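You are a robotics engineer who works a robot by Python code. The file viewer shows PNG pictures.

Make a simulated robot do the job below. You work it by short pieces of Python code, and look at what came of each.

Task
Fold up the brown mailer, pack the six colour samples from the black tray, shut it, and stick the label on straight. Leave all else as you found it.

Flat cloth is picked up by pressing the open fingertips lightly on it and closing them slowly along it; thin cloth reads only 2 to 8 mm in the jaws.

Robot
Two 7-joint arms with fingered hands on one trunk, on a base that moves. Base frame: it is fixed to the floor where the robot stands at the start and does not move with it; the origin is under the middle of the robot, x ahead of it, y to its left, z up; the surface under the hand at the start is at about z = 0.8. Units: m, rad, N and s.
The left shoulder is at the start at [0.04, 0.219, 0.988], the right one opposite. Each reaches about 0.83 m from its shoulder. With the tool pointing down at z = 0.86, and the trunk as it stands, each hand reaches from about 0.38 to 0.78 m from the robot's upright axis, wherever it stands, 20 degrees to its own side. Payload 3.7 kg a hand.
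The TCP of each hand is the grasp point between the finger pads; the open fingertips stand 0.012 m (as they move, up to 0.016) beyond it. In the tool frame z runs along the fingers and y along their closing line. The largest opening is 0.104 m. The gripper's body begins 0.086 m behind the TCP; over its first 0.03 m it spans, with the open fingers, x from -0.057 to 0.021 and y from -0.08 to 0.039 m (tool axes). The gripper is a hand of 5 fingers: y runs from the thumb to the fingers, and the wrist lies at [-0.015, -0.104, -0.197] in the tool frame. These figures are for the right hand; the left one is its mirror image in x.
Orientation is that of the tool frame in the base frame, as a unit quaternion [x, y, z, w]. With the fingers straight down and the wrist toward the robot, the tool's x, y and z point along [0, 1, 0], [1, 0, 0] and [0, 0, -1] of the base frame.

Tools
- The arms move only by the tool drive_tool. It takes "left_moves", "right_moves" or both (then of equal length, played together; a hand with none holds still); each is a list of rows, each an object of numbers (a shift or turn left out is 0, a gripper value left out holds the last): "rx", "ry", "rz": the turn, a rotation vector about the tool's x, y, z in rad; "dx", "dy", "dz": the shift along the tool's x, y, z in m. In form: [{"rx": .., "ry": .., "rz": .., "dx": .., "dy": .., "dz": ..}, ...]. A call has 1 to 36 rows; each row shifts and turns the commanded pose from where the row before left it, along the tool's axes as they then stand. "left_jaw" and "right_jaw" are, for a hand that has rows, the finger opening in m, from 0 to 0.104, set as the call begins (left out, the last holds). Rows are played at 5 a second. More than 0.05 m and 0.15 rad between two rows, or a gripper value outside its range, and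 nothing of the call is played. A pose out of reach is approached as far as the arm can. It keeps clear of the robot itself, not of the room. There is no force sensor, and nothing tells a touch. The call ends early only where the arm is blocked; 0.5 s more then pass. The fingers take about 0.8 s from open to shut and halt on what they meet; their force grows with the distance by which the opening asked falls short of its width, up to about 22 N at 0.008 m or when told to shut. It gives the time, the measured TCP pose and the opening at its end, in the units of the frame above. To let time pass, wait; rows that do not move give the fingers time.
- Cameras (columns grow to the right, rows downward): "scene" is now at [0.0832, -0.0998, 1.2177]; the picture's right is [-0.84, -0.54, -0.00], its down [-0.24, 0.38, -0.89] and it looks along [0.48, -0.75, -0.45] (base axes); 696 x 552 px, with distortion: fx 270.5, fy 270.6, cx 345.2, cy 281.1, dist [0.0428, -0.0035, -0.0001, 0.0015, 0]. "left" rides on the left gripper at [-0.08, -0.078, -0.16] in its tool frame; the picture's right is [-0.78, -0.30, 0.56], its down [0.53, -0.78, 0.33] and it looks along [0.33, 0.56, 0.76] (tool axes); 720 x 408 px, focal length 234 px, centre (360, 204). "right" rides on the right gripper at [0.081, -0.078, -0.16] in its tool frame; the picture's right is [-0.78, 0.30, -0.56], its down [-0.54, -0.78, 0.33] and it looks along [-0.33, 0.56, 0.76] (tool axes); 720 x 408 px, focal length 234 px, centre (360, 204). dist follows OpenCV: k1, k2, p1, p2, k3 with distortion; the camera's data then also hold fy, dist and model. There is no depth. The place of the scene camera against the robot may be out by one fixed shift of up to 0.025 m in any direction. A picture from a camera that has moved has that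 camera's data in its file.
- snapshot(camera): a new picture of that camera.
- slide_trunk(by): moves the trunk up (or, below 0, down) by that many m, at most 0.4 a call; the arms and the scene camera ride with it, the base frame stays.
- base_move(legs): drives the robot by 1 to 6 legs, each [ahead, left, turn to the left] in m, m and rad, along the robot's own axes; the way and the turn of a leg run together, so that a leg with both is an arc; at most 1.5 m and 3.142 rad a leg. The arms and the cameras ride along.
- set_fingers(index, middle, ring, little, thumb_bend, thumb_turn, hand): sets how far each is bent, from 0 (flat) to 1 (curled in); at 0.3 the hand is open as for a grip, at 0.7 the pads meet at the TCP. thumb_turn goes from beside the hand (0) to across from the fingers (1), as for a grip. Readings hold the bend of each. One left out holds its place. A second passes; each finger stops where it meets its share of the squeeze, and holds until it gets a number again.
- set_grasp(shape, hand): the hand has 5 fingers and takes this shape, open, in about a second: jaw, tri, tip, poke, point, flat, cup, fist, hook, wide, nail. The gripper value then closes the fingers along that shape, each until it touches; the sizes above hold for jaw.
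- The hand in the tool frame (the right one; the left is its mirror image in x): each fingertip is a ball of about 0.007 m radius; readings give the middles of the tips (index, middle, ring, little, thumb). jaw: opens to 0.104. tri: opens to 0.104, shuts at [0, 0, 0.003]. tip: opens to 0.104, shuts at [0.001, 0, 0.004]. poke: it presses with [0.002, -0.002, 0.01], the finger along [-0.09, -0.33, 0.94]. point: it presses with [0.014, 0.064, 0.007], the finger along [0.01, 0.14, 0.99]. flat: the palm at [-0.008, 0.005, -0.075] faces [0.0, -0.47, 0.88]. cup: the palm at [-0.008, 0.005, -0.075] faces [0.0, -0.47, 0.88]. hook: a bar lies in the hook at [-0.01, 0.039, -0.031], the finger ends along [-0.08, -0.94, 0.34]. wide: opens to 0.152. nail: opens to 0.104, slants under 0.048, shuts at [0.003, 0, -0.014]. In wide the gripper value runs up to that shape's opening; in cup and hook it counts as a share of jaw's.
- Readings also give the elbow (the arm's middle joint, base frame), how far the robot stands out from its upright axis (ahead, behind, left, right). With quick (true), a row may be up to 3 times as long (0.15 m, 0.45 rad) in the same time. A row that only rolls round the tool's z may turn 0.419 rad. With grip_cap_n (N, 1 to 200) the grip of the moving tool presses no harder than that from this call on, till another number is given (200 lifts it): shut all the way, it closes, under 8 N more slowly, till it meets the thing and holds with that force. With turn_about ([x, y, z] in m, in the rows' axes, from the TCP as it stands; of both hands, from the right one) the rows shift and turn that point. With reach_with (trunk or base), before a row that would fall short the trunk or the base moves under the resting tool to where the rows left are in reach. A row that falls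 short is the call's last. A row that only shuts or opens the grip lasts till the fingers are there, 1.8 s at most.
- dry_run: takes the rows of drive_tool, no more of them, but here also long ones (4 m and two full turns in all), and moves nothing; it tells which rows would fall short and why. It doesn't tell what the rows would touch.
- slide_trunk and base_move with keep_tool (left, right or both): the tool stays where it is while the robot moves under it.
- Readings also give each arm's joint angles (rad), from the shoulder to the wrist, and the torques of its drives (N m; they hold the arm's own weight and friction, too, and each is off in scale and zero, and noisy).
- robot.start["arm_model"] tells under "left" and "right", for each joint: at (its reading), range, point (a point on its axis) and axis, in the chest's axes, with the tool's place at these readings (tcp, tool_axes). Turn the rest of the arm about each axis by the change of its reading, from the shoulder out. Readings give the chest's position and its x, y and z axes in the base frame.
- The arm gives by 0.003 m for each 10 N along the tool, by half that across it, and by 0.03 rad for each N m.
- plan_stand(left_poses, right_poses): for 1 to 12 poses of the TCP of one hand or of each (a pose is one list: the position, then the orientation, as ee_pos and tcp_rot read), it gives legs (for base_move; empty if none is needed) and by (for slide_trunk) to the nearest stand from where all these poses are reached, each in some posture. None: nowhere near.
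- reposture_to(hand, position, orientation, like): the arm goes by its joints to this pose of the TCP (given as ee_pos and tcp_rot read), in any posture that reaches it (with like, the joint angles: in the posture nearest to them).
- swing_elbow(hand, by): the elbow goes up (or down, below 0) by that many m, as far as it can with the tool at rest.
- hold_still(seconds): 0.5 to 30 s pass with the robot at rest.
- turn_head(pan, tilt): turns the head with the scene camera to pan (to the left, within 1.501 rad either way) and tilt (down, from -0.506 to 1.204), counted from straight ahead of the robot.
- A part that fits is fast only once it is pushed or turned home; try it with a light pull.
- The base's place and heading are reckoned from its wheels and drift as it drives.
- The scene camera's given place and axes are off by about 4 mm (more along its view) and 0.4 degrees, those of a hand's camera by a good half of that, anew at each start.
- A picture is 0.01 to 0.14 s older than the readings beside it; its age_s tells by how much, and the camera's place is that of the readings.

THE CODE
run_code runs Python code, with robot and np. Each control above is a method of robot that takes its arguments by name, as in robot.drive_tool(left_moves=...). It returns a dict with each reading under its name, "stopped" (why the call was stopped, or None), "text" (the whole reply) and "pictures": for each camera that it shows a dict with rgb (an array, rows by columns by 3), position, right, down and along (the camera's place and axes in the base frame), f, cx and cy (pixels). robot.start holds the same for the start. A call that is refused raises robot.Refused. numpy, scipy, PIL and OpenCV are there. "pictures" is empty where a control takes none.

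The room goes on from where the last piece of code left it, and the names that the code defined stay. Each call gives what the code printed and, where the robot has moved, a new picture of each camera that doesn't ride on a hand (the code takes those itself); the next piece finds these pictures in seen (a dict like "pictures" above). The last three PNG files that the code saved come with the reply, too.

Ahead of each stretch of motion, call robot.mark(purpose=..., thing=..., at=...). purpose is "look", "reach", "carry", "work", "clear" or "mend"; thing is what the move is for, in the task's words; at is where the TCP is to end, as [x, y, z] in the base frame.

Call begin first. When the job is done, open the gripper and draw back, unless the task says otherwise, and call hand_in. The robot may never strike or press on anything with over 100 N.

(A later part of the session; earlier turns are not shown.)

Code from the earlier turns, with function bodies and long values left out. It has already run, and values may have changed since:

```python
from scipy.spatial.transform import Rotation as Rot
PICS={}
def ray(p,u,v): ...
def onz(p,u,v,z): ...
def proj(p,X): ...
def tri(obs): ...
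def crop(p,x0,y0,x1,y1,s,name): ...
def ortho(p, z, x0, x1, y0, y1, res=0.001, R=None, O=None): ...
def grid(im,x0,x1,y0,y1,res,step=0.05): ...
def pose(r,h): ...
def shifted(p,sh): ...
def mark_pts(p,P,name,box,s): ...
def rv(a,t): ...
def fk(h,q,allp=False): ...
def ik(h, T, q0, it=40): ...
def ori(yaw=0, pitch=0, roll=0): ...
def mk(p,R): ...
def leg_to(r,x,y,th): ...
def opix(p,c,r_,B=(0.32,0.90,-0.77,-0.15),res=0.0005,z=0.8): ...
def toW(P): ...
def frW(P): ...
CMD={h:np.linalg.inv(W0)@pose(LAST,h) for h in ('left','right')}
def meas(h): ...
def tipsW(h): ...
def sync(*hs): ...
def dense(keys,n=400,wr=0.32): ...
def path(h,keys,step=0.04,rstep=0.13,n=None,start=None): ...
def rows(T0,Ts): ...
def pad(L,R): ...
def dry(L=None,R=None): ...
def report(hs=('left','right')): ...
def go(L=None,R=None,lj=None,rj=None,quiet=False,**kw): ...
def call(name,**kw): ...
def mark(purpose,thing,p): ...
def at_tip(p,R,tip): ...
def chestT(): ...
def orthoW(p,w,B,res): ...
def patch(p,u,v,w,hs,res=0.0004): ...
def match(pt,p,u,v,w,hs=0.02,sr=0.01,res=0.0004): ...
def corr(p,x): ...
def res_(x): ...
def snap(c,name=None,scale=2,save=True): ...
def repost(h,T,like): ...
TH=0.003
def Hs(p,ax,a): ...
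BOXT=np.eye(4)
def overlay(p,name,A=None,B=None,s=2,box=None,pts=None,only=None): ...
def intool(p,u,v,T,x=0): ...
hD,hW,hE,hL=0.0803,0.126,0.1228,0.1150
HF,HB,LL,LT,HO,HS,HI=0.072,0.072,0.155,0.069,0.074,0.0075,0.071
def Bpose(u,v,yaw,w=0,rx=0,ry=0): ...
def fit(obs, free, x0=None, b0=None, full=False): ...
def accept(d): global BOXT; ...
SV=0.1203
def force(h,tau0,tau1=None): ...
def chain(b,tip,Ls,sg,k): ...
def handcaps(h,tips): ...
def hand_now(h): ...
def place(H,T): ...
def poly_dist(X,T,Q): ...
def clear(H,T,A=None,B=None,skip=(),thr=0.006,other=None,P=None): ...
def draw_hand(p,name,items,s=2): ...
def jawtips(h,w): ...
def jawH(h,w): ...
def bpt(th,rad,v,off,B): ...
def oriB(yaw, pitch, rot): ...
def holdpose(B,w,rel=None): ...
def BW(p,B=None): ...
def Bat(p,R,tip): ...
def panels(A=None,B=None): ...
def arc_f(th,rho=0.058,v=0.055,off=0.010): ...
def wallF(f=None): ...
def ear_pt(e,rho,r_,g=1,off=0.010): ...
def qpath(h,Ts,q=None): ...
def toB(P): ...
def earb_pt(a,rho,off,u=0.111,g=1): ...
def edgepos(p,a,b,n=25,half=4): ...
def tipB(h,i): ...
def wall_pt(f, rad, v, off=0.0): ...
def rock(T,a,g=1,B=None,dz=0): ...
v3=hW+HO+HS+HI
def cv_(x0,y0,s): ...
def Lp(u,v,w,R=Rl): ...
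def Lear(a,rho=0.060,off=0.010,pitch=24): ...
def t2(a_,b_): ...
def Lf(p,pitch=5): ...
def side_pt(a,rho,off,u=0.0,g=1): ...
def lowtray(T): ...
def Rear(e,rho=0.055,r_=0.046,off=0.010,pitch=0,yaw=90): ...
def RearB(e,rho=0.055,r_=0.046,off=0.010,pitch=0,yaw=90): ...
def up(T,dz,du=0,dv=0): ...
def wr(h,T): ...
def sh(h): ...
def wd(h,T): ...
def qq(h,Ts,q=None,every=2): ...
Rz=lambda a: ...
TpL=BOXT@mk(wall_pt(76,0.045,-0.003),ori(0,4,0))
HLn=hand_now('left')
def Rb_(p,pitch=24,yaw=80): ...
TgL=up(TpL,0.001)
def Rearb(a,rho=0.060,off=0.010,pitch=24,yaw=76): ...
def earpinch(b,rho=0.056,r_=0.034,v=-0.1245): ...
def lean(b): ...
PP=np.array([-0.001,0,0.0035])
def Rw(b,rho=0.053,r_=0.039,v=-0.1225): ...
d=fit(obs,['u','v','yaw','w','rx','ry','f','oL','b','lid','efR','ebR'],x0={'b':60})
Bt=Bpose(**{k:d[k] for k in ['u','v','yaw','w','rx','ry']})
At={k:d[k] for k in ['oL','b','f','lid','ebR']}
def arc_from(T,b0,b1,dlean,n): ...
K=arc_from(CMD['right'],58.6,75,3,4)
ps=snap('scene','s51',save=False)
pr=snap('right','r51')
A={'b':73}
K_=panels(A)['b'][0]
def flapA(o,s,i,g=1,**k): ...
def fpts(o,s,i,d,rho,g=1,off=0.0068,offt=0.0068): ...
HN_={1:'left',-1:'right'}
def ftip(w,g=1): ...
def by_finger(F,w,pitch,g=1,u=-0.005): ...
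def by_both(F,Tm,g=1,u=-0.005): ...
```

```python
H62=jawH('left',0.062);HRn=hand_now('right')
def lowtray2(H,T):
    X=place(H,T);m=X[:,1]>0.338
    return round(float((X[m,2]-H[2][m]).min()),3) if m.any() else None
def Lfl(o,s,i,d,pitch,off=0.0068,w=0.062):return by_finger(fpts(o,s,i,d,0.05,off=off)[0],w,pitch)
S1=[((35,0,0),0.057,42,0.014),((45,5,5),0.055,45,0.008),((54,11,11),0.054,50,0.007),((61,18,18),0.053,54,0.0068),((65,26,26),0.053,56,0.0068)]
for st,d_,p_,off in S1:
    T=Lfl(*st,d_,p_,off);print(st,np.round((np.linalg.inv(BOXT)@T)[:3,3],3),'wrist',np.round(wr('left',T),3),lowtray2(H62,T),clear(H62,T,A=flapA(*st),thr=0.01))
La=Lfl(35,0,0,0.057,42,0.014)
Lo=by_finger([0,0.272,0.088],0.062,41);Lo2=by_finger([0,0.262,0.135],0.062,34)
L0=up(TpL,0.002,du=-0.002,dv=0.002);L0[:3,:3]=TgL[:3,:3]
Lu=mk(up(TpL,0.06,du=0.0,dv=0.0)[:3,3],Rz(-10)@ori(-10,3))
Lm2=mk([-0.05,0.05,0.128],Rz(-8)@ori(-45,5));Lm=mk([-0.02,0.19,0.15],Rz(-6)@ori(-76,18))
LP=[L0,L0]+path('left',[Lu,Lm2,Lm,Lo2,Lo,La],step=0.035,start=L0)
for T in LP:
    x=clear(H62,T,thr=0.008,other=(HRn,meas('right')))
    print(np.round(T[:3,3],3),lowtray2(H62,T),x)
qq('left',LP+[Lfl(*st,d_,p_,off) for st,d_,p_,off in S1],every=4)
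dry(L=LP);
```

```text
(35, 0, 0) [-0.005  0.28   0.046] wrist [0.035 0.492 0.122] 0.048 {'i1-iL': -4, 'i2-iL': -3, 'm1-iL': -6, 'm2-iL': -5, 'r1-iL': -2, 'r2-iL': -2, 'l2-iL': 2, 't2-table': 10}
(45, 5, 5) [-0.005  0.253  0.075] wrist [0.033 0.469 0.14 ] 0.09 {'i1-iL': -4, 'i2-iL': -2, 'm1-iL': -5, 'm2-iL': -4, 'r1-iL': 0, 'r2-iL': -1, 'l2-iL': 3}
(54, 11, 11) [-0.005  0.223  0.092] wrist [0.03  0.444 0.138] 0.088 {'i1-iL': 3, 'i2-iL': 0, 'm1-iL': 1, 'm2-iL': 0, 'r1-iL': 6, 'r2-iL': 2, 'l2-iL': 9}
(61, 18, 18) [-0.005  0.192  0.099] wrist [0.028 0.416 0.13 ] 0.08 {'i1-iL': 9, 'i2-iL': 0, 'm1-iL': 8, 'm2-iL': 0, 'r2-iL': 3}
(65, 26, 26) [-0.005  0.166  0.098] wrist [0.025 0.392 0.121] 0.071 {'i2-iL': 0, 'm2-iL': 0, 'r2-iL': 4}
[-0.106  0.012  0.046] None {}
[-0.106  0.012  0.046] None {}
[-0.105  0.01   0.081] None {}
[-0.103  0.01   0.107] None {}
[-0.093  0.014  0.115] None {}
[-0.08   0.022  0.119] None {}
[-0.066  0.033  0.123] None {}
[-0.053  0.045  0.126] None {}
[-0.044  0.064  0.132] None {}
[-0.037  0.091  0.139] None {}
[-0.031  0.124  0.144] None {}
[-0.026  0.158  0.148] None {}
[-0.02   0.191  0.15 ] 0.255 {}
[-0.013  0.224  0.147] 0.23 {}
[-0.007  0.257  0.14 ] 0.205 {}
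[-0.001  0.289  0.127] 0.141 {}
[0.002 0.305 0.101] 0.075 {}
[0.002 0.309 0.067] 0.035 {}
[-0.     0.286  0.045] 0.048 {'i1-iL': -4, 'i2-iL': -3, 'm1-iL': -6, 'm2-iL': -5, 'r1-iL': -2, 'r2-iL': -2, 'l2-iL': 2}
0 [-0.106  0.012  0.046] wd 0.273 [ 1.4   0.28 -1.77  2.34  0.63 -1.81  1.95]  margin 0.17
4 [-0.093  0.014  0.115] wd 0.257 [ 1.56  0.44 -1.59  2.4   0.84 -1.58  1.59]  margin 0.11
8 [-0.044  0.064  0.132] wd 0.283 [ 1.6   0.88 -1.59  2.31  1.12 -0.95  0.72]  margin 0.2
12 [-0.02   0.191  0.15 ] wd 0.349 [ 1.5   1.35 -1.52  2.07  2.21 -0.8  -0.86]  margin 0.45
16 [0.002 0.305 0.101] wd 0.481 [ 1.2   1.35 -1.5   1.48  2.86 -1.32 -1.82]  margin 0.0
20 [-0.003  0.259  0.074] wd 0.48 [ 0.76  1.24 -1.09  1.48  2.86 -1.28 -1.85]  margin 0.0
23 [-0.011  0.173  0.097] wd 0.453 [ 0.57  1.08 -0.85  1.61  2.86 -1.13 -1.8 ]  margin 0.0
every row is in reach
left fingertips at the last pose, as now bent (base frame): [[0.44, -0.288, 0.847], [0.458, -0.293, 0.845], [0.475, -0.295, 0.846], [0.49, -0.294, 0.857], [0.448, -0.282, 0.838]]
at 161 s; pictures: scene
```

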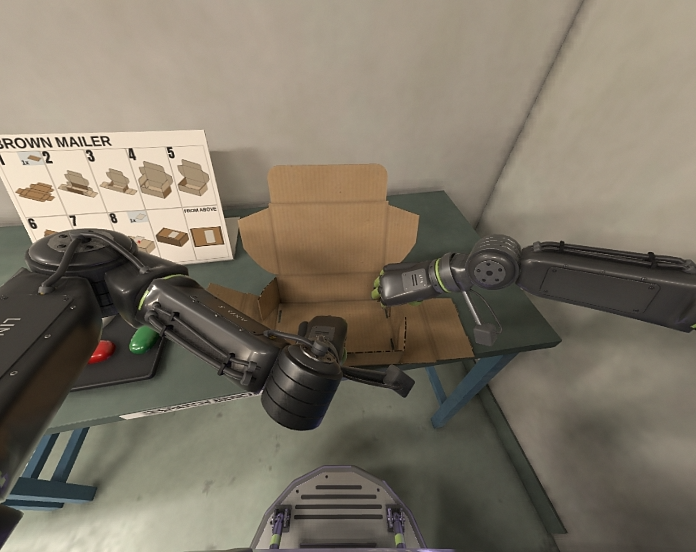

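```python
S1=[((35,0,0),0.060,44,0.018),((45,5,5),0.058,47,0.0115),((54,11,11),0.055,51,0.007),((61,18,18),0.053,54,0.0068),((65,26,26),0.053,56,0.0068)]
for st,d_,p_,off in S1:
    T=Lfl(*st,d_,p_,off);print(st,np.round((np.linalg.inv(BOXT)@T)[:3,3],3),clear(H62,T,A=flapA(*st),thr=0.01))
La=Lfl(35,0,0,0.060,44,0.018)
Lo=by_finger([0,0.275,0.088],0.062,42)
LP=[L0,L0]+path('left',[Lu,Lm2,Lm,Lo2,Lo,La],step=0.035,start=L0)
for T in LP[-5:]:print(np.round(T[:3,3],3),lowtray2(H62,T),clear(H62,T,thr=0.012))
rest=[Lfl(*st,d_,p_,off) for st,d_,p_,off in S1[1:]]+[by_both(*fpts(*st))[0] for st in [(78,35,35,0.052,0.056),(90,35,35,0.052,0.056),(90,45,45,0.05,0.055),(90,60,60,0.046,0.052),(90,70,70,0.042,0.048),(90,90,90,0.034,0.043)]]
dry(L=LP+rest);
```

```text
(35, 0, 0) [-0.005  0.284  0.043] {'i1-iL': 1, 'i2-iL': 3, 'm1-iL': -1, 'm2-iL': 1, 'r1-iL': 3, 'r2-iL': 4, 'l2-iL': 8, 't2-table': 6}
(45, 5, 5) [-0.005  0.257  0.075] {'i1-iL': 2, 'i2-iL': 2, 'm1-iL': 0, 'm2-iL': 1, 'r1-iL': 5, 'r2-iL': 3, 'l2-iL': 8}
(54, 11, 11) [-0.005  0.222  0.093] {'i1-iL': 3, 'i2-iL': 0, 'm1-iL': 2, 'm2-iL': 0, 'r1-iL': 7, 'r2-iL': 2, 'l2-iL': 9}
(61, 18, 18) [-0.005  0.192  0.099] {'i1-iL': 9, 'i2-iL': 0, 'm1-iL': 8, 'm2-iL': 0, 'r2-iL': 3}
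(65, 26, 26) [-0.005  0.166  0.098] {'i2-iL': 0, 'm2-iL': 0, 'r2-iL': 4}
[-0.006  0.259  0.139] 0.204 {}
[-0.     0.29   0.126] 0.135 {}
[0.002 0.307 0.1  ] 0.071 {}
[0.002 0.312 0.066] 0.031 {}
[0.    0.29  0.042] 0.034 {'i1-iL': 1, 'i2-iL': 3, 'm1-iL': -1, 'm2-iL': 1, 'r1-iL': 3, 'r2-iL': 4, 'l2-iL': 8, 't2-table': 6}
every row is in reach
left fingertips at the last pose, as now bent (base frame): [[0.387, -0.436, 0.844], [0.406, -0.44, 0.845], [0.422, -0.444, 0.848], [0.434, -0.451, 0.86], [0.396, -0.426, 0.845]]
at 161 s; pictures: scene
```

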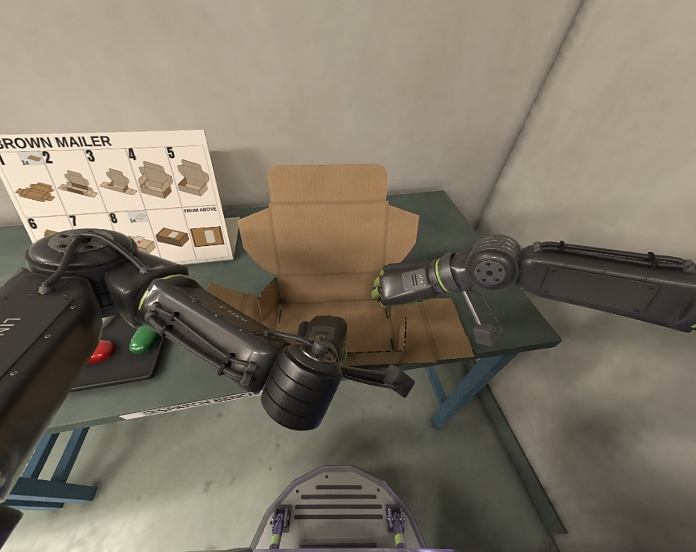

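```python
LP=[L0,L0]+path('left',[Lu,Lm2,Lm,Lo2,Lo],step=0.035,start=L0)
mark('reach','brown mailer, left side flap',La[:3,3])
go(L=LP,lj=0.062);report(['right'])
ps=snap('scene','s52',save=False);pl=snap('left','l52');pr=snap('right','r52')
overlay(pl,'l52');overlay(pr,'r52');overlay(ps,'a',s=4,box=(140,150,500,390))
```

```text
left pos [0.0007 0.3116 0.0625] err mm [-1.7  0.1 -1.9] rot 0.007 w 0.0613 q [ 0.83  1.27 -1.19  1.34  2.87 -1.41 -1.92] elb [-0.24  0.55  0.25]
   tips [[-7.9, 281.9, 85.0], [8.4, 279.8, 85.0], [25.9, 280.1, 89.1], [40.4, 286.1, 98.2], [3.3, 338.5, 34.2]]
right pos [-0.0053 -0.1135  0.0509] err mm [0.1 1.6 8. ] rot 0.01 w 0.0 q [ 1.46  0.97 -1.72  2.    1.62 -0.58 -0.91] elb [-0.27 -0.44  0.29]
   tips [[-7.5, -109.3, 44.2], [5.9, -110.1, 53.6], [19.9, -111.5, 62.3], [27.7, -115.3, 81.1], [-6.3, -120.8, 48.2]]
at 165 s; pictures: scene, l52.png, r52.png, a.png
```

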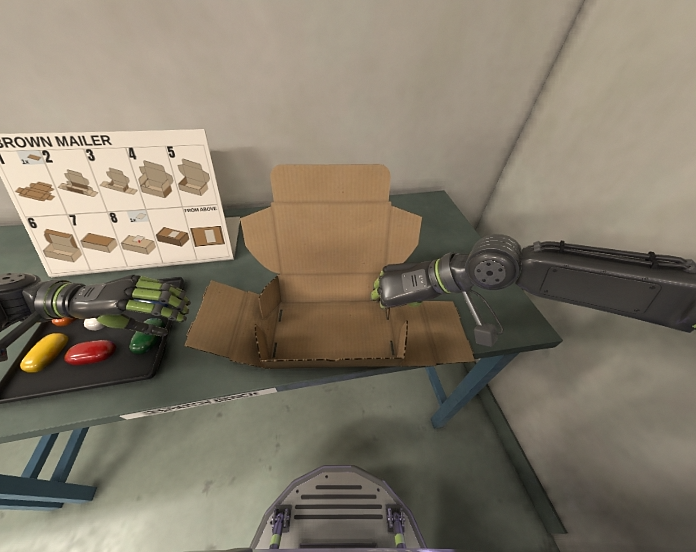

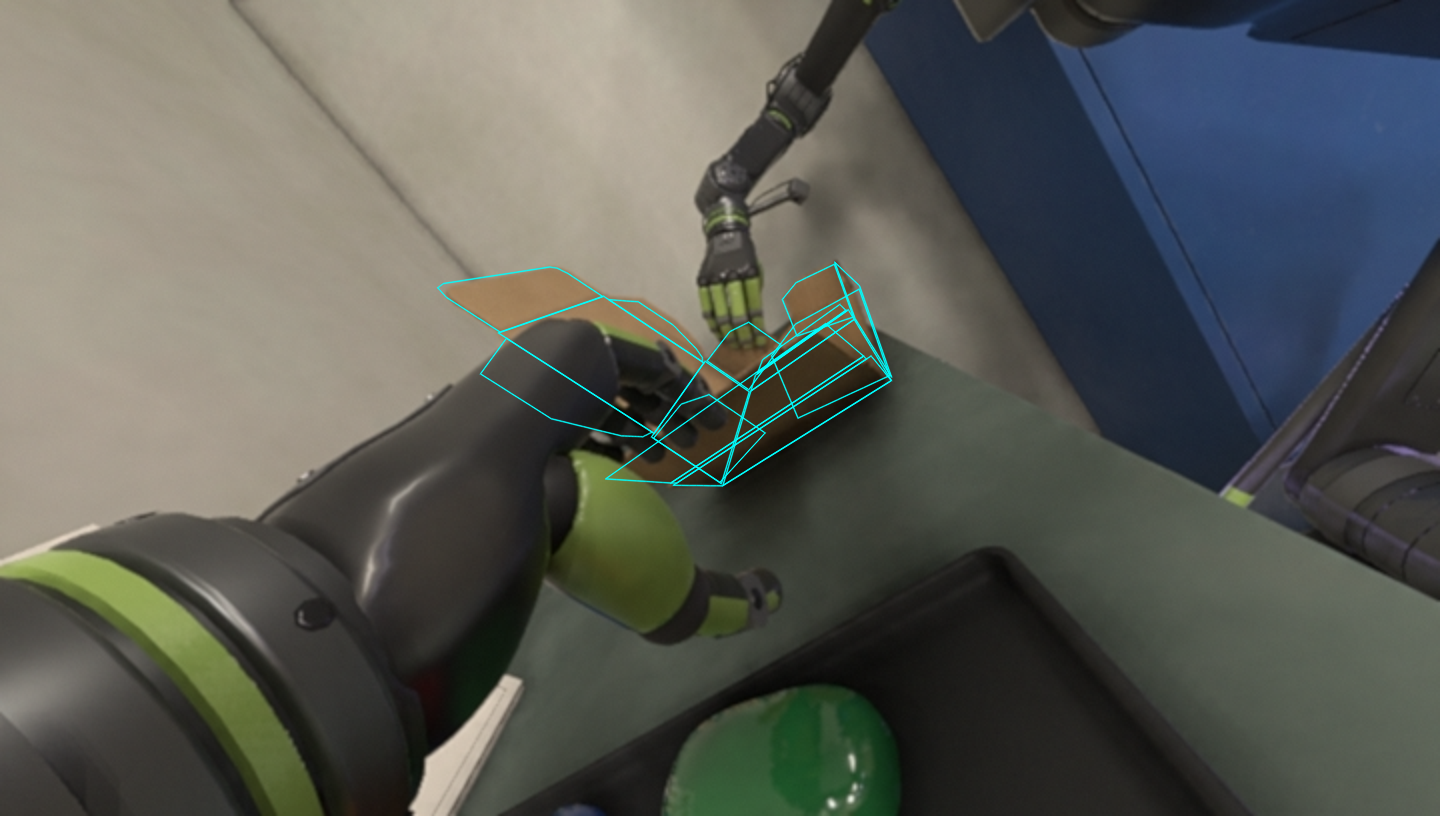

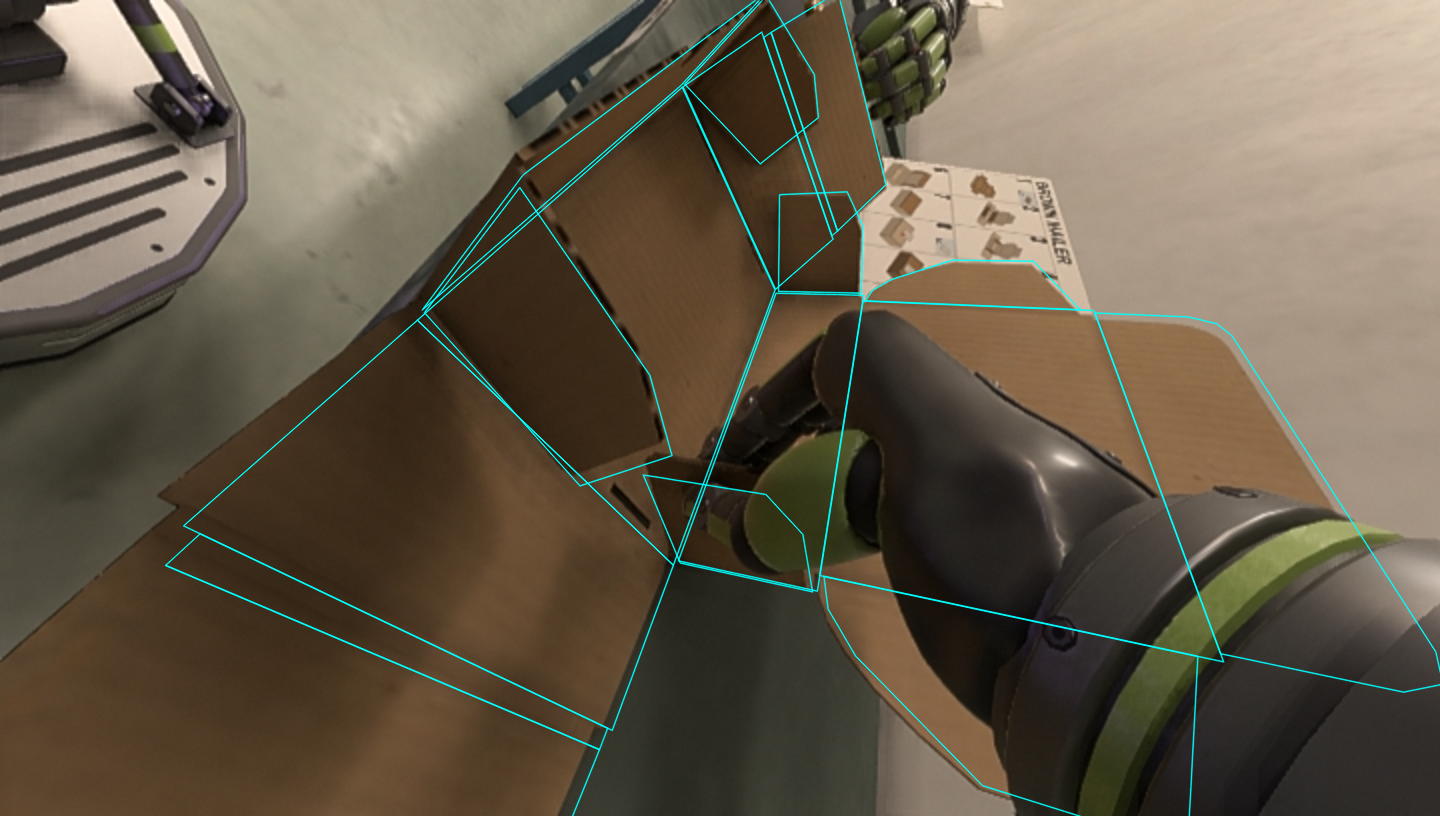

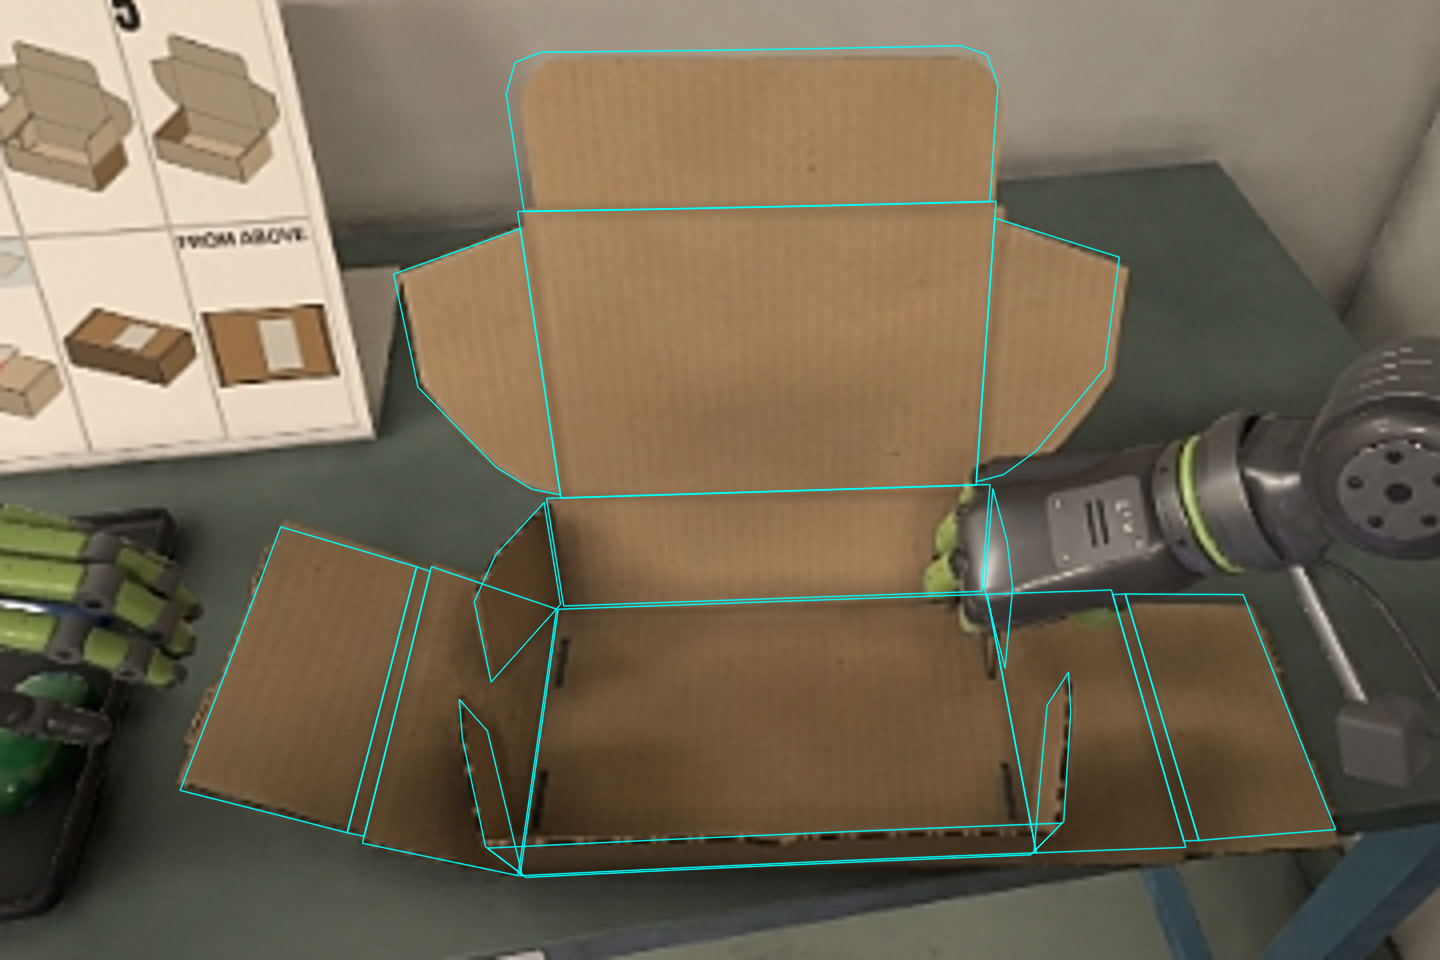

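```python
c6=cv_(140,150,4)
obs=[('r52','base',(0.0585,-SV,TH),648,526),('r52','base',(0.0265,-SV,TH),612,486),('r52','oR',(-hD,-hW-HO),159,495),('r52','efR',(-hD-0.054,-hE-0.075),662,440),('r52','f',(-hD-HF,-hE),517,157),('r52','ebR',(hD+0.003,-hE-0.075),647,459),('r52','iL',(0.0737,v3),886,183),('r52','ebL',(hD+0.003,hE+0.075),779,194),
('s52','base',(0.0265,-SV,TH),*c6(992,678)),('s52','base',(-0.0265,-SV,TH),*c6(1005,764)),('s52','base',(-0.0585,-SV,TH),*c6(1014,820)),('s52','iR',(0.0737,-v3),*c6(1252,604)),('s52','iR',(-0.0737,-v3),*c6(1343,844)),('s52','iL',(0.0737,v3),*c6(286,521)),('s52','iL',(-0.0737,v3),*c6(180,781)),('s52','base',(0.0585,SV,TH),*c6(565,639)),('s52','base',(0.0265,SV,TH),*c6(559,686)),('s52','base',(-0.0265,SV,TH),*c6(545,770)),('s52','base',(-0.0585,SV,TH),*c6(538,826)),('s52','wL',(hD+HB+0.126,hL+0.064),*c6(402,272)),('s52','wR',(hD+HB+0.126,-hL-0.064),*c6(1128,268)),('s52','f',(-hD-HF,hE),*c6(485,842)),('s52','efL',(-hD-0.054,hE+0.075),*c6(461,699))]
d=fit(obs,['u','v','yaw','w','rx','ry','f','oL','b','lid','efR','ebR','efL','ebL'])
```

```text
{'u': -0.0251, 'v': 0.0076, 'yaw': -6.8407, 'w': -0.0022, 'rx': -0.0567, 'ry': -0.2187, 'f': 78.1063, 'oL': 36.1423, 'b': 69.0482, 'lid': 3.454, 'efR': 78.7727, 'ebR': 95.1298, 'efL': 72.7302, 'ebL': 76.2769} res [ 0.6  0.7 -0.2  1.3 -1.1  0.9 -0.2 -0.1  0.4 -0.2 -0.3 -0.2  0.5  1.8
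  0.5  0.8 -0.3 -0.3 -0.2 -0.3 -0.2  0.1 -1.2  0.4 -2.1  0.5 -0.4 -0.2
 -0.5  0.5 -0.4 -0.3 -0.9 -0.1 -0.9  0.8 -1.5  1.4 -1.1  0.3 -0.8 -0.8
 -1.2  0.2 -0.2 -0.7]
at 165 s; pictures: none, as the robot has not moved
```

```python
accept({k:d[k] for k in ['u','v','yaw','f','oL','efR','efL','ebL','ebR']});accept({'b':70,'lid':2,'w':-0.0015})
K=[Lfl(36,0,0,0.060,44,0.018)]+[Lfl(*st,d_,p_,off) for st,d_,p_,off in S1[1:]]
K[0]=up(K[0],0.002)
LP=path('left',[K[0]],n=2)+path('left',K[1:],step=0.017,start=K[0])
mark('work','brown mailer, left side wall',K[-1][:3,3])
go(L=LP);report(['right'])
ps=snap('scene','s53',save=False);pl=snap('left','l53');pr=snap('right','r53')
A=flapA(65,26,26,efL=80,ebL=80)
overlay(pl,'l53',A=A);overlay(pr,'r53',A=A);overlay(ps,'a',A=A,s=4,box=(140,150,500,390))
```

```text
left pos [-0.0107  0.1719  0.0972] err mm [-0.5 -1.5  0.2] rot 0.007 w 0.0615 q [ 0.35  0.89 -0.44  1.58  2.57 -1.27 -1.58] elb [-0.25  0.5   0.13]
   tips [[-19.2, 148.7, 126.4], [-2.9, 146.3, 126.5], [14.7, 147.1, 130.1], [29.5, 154.8, 137.1], [-8.4, 191.2, 63.3]]
right pos [-0.0052 -0.1131  0.0501] err mm [0.2 1.9 7.2] rot 0.014 w 0.0 q [ 1.46  0.97 -1.72  2.    1.61 -0.57 -0.91] elb [-0.27 -0.44  0.29]
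   tips [[-8.2, -107.2, 44.5], [6.0, -109.8, 52.8], [20.0, -111.3, 61.5], [27.6, -114.2, 79.7], [-4.6, -120.5, 46.0]]
at 168 s; pictures: scene, l53.png, r53.png, a.png
```

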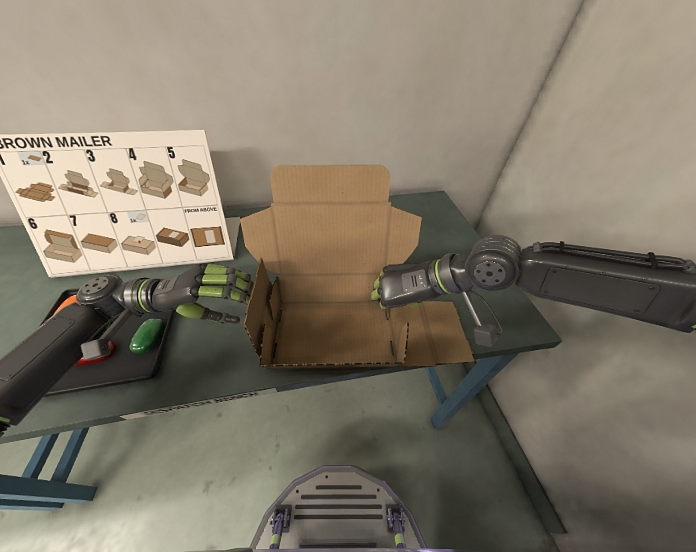

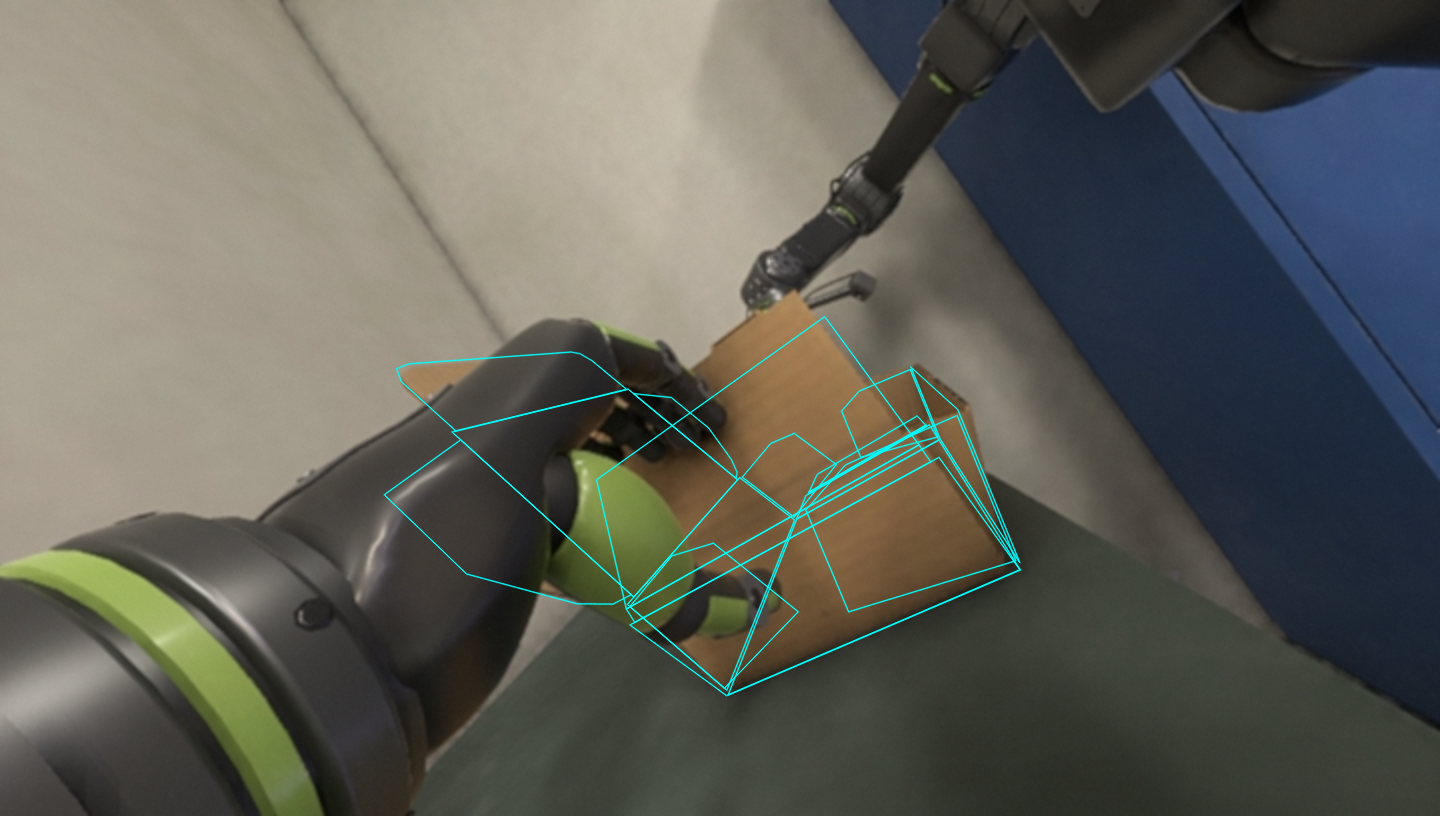

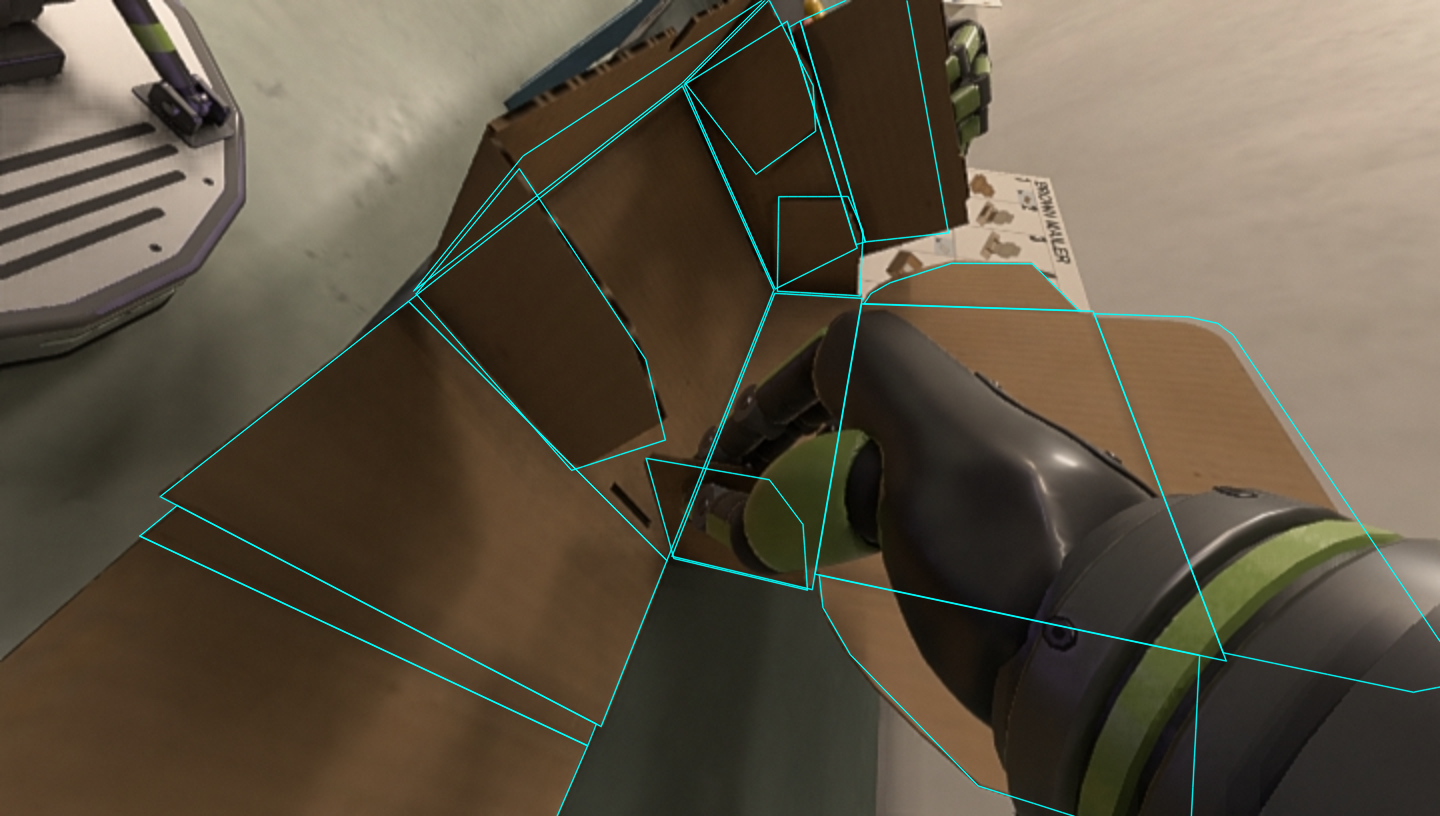

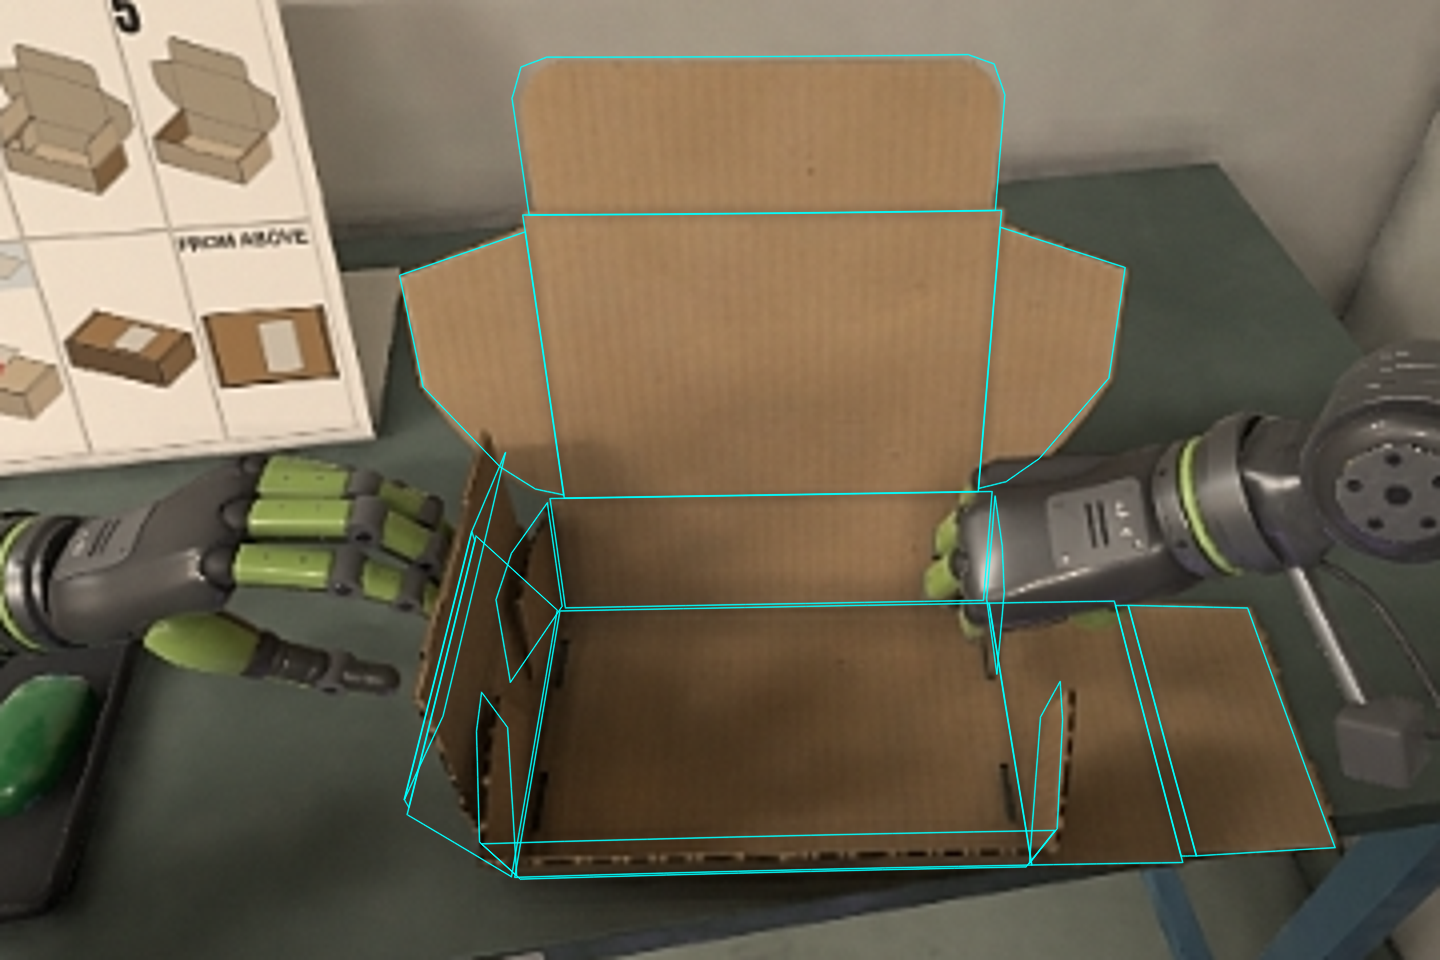

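```python
obs=[('l53','iL',(-0.0737,v3),795,292),('r53','iL',(0.0737,v3),966,223),('s53','iL',(0.0737,v3),*c6(486,430)),('s53','iL',(-0.0737,v3),*c6(418,700)),
('r53','f',(-hD-HF,-hE),489,129),('r53','efR',(-hD-0.054,-hE-0.075),665,417),('s53','f',(-hD-HF,-hE),*c6(1058,850)),('s53','efL',(-hD-0.054,hE+0.075),*c6(497,696)),('s53','ebL',(hD+0.003,hE+0.075),*c6(529,678)),('l53','f',(-hD-HF,hE),970,408)]
d=fit(obs,['oL','iL','f','efR','efL','ebL'],x0={'oL':80,'iL':10})
crop(PICS['l53'],330,130,530,360,5,'a');crop(PICS['s53'],230,245,310,380,8,'b');crop(PICS['r53'],320,0,510,160,6,'c')
```

```text
{'oL': 81.4409, 'iL': 13.8366, 'f': 72.2841, 'efR': 78.9957, 'efL': 87.8578, 'ebL': 88.1837} res [ 4.7 -1.4  1.5 -0.7 -0.3  0.2 -0.4 -0.9  2.3 -1.6  1.6  1.4 -0.6 -0.9
 -0.  -0.5 -0.   1.   2.6 -2.2]
at 168 s; pictures: a.png, b.png, c.png
```

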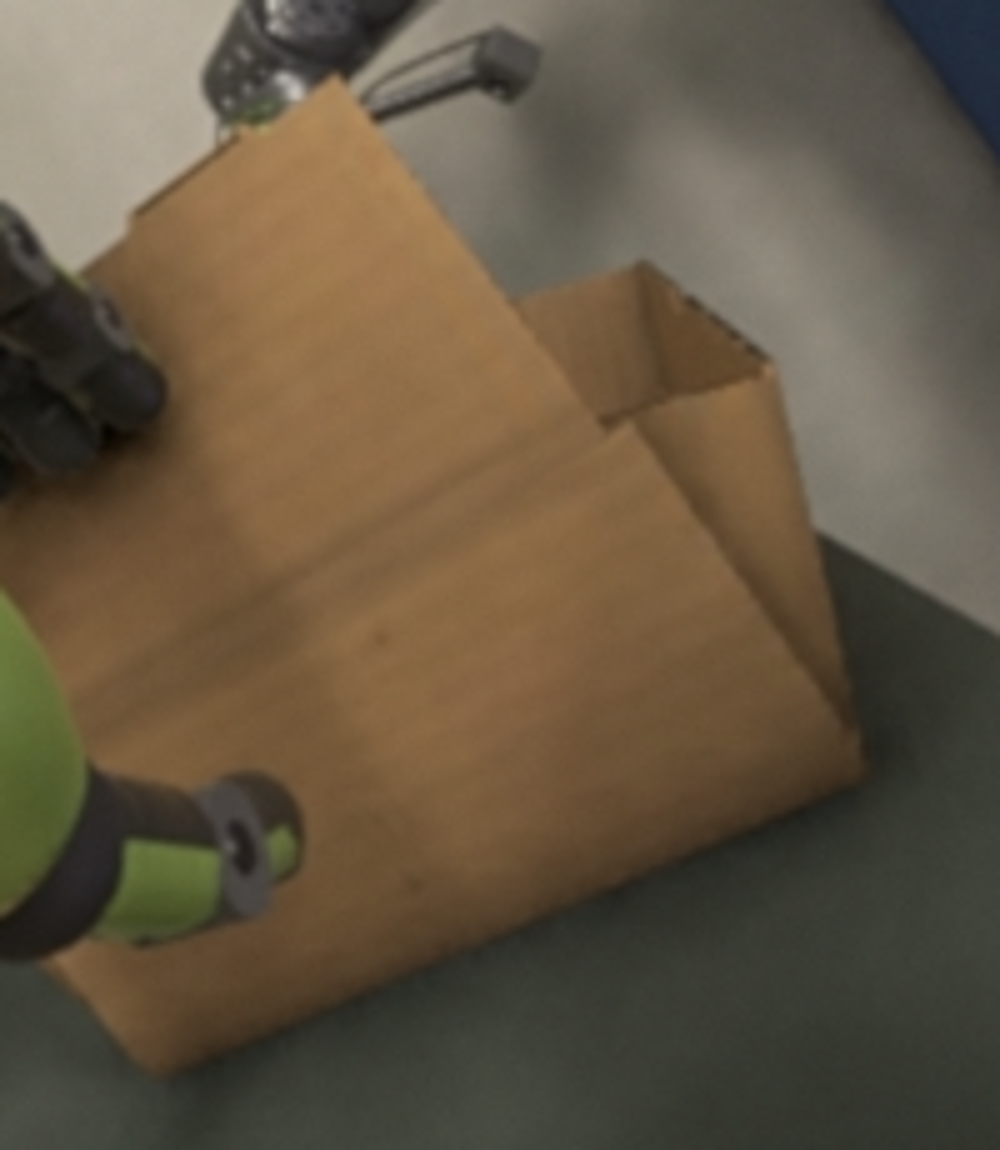

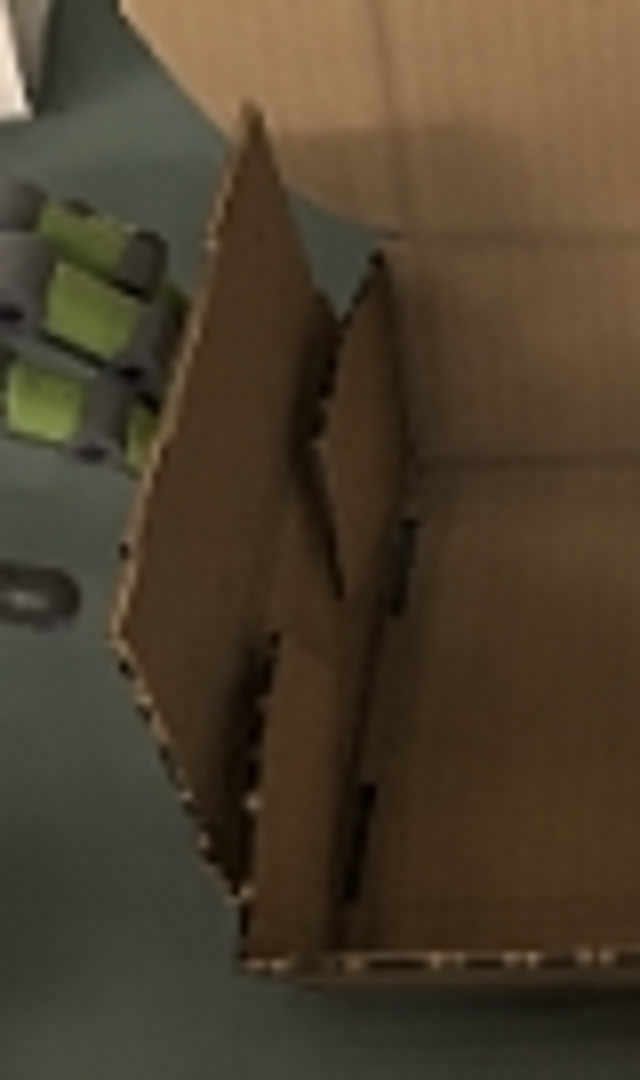

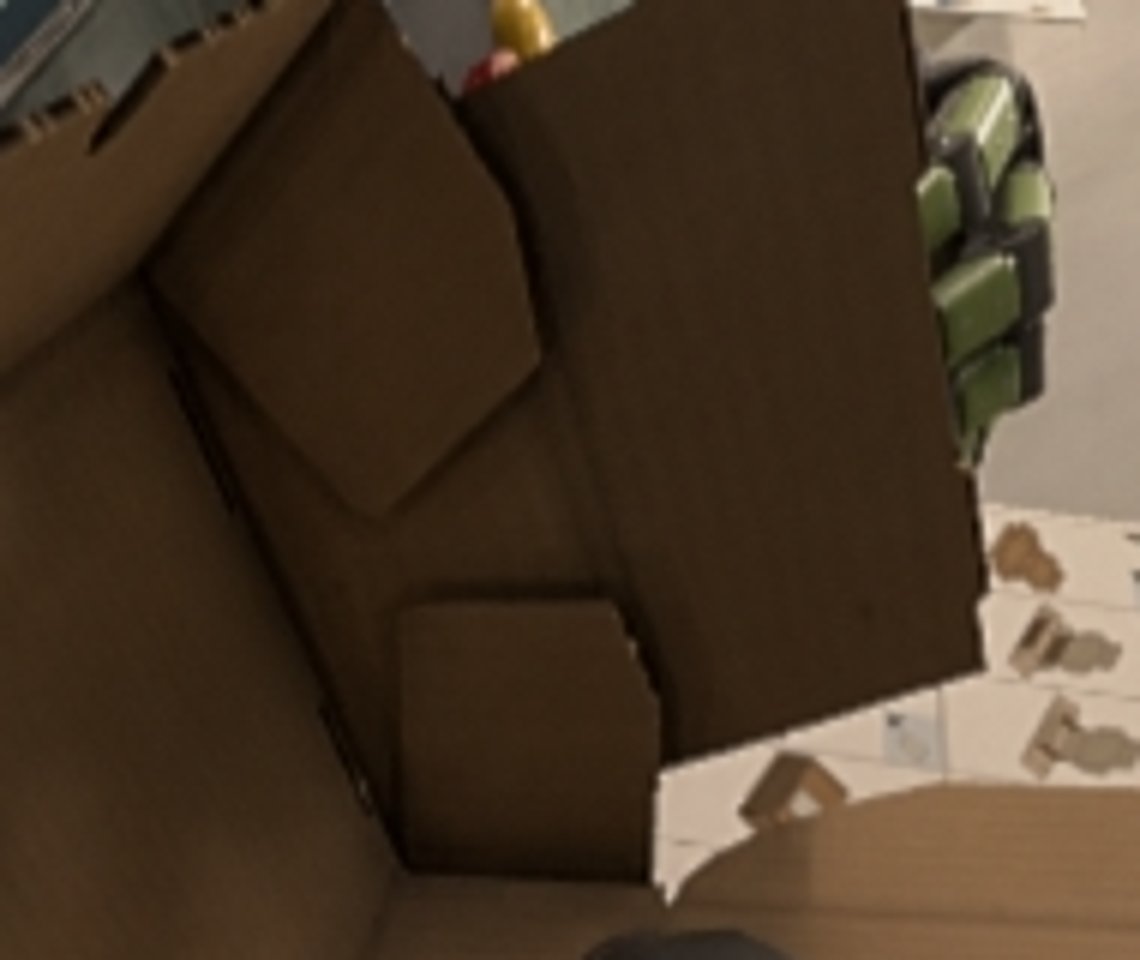

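```python
accept(d)
K=arc_from(CMD['right'],70,90,5,5)
print(clear(hand_now('right'),up(K[-1],0.007),A={'b':90},thr=0.015))
mark('work','brown mailer, back wall',K[-1][:3,3])
go(R=K);report(['left'])
ps=snap('scene','s54',save=False);pl=snap('left','l54');pr=snap('right','r54')
A={'b':89}
overlay(pl,'l54',A=A);overlay(pr,'r54',A=A);overlay(ps,'a',A=A,s=4,box=(140,140,500,390))
print([np.round(tipB('right',i)*1e3,1) for i in range(5)])
```

```text
{'t0-efR': 2, 't1-efR': 11, 'i0-ebR': 12, 'i1-ebR': 4, 'i2-ebR': -4, 'm0-ebR': 15, 'm1-ebR': 6, 'm2-ebR': -3, 'r0-ebR': 14, 'r1-ebR': 5, 'r2-ebR': -2, 'l1-ebR': 4, 'l2-ebR': -3, 't1-ebR': 3, 't2-ebR': -1}
right pos [-0.0171 -0.1114  0.0328] err mm [2.2 2.  8. ] rot 0.019 w 0.0 q [ 1.41  1.01 -1.78  2.08  1.35 -0.46 -0.77] elb [-0.28 -0.45  0.28]
   tips [[-20.3, -105.7, 25.5], [-6.2, -108.0, 36.5], [6.9, -109.3, 46.5], [12.7, -111.9, 65.4], [-16.1, -118.8, 28.9]]
left pos [-0.0108  0.1723  0.0971] err mm [-0.6 -1.1  0.1] rot 0.007 w 0.0618 q [ 0.35  0.89 -0.44  1.58  2.57 -1.27 -1.59] elb [-0.24  0.5   0.13]
   tips [[-19.3, 149.0, 126.3], [-3.0, 146.7, 126.4], [14.6, 147.5, 130.0], [29.4, 155.2, 137.0], [-8.5, 191.6, 63.2]]
[array([  18.2, -112. ,   27. ]), array([  32.5, -112.5,   38. ]), array([  45.7, -112.2,   48. ]), array([  51.8, -114.2,   66.9]), array([  24. , -124.4,   30.4])]
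at 169 s; pictures: scene, l54.png, r54.png, a.png
```

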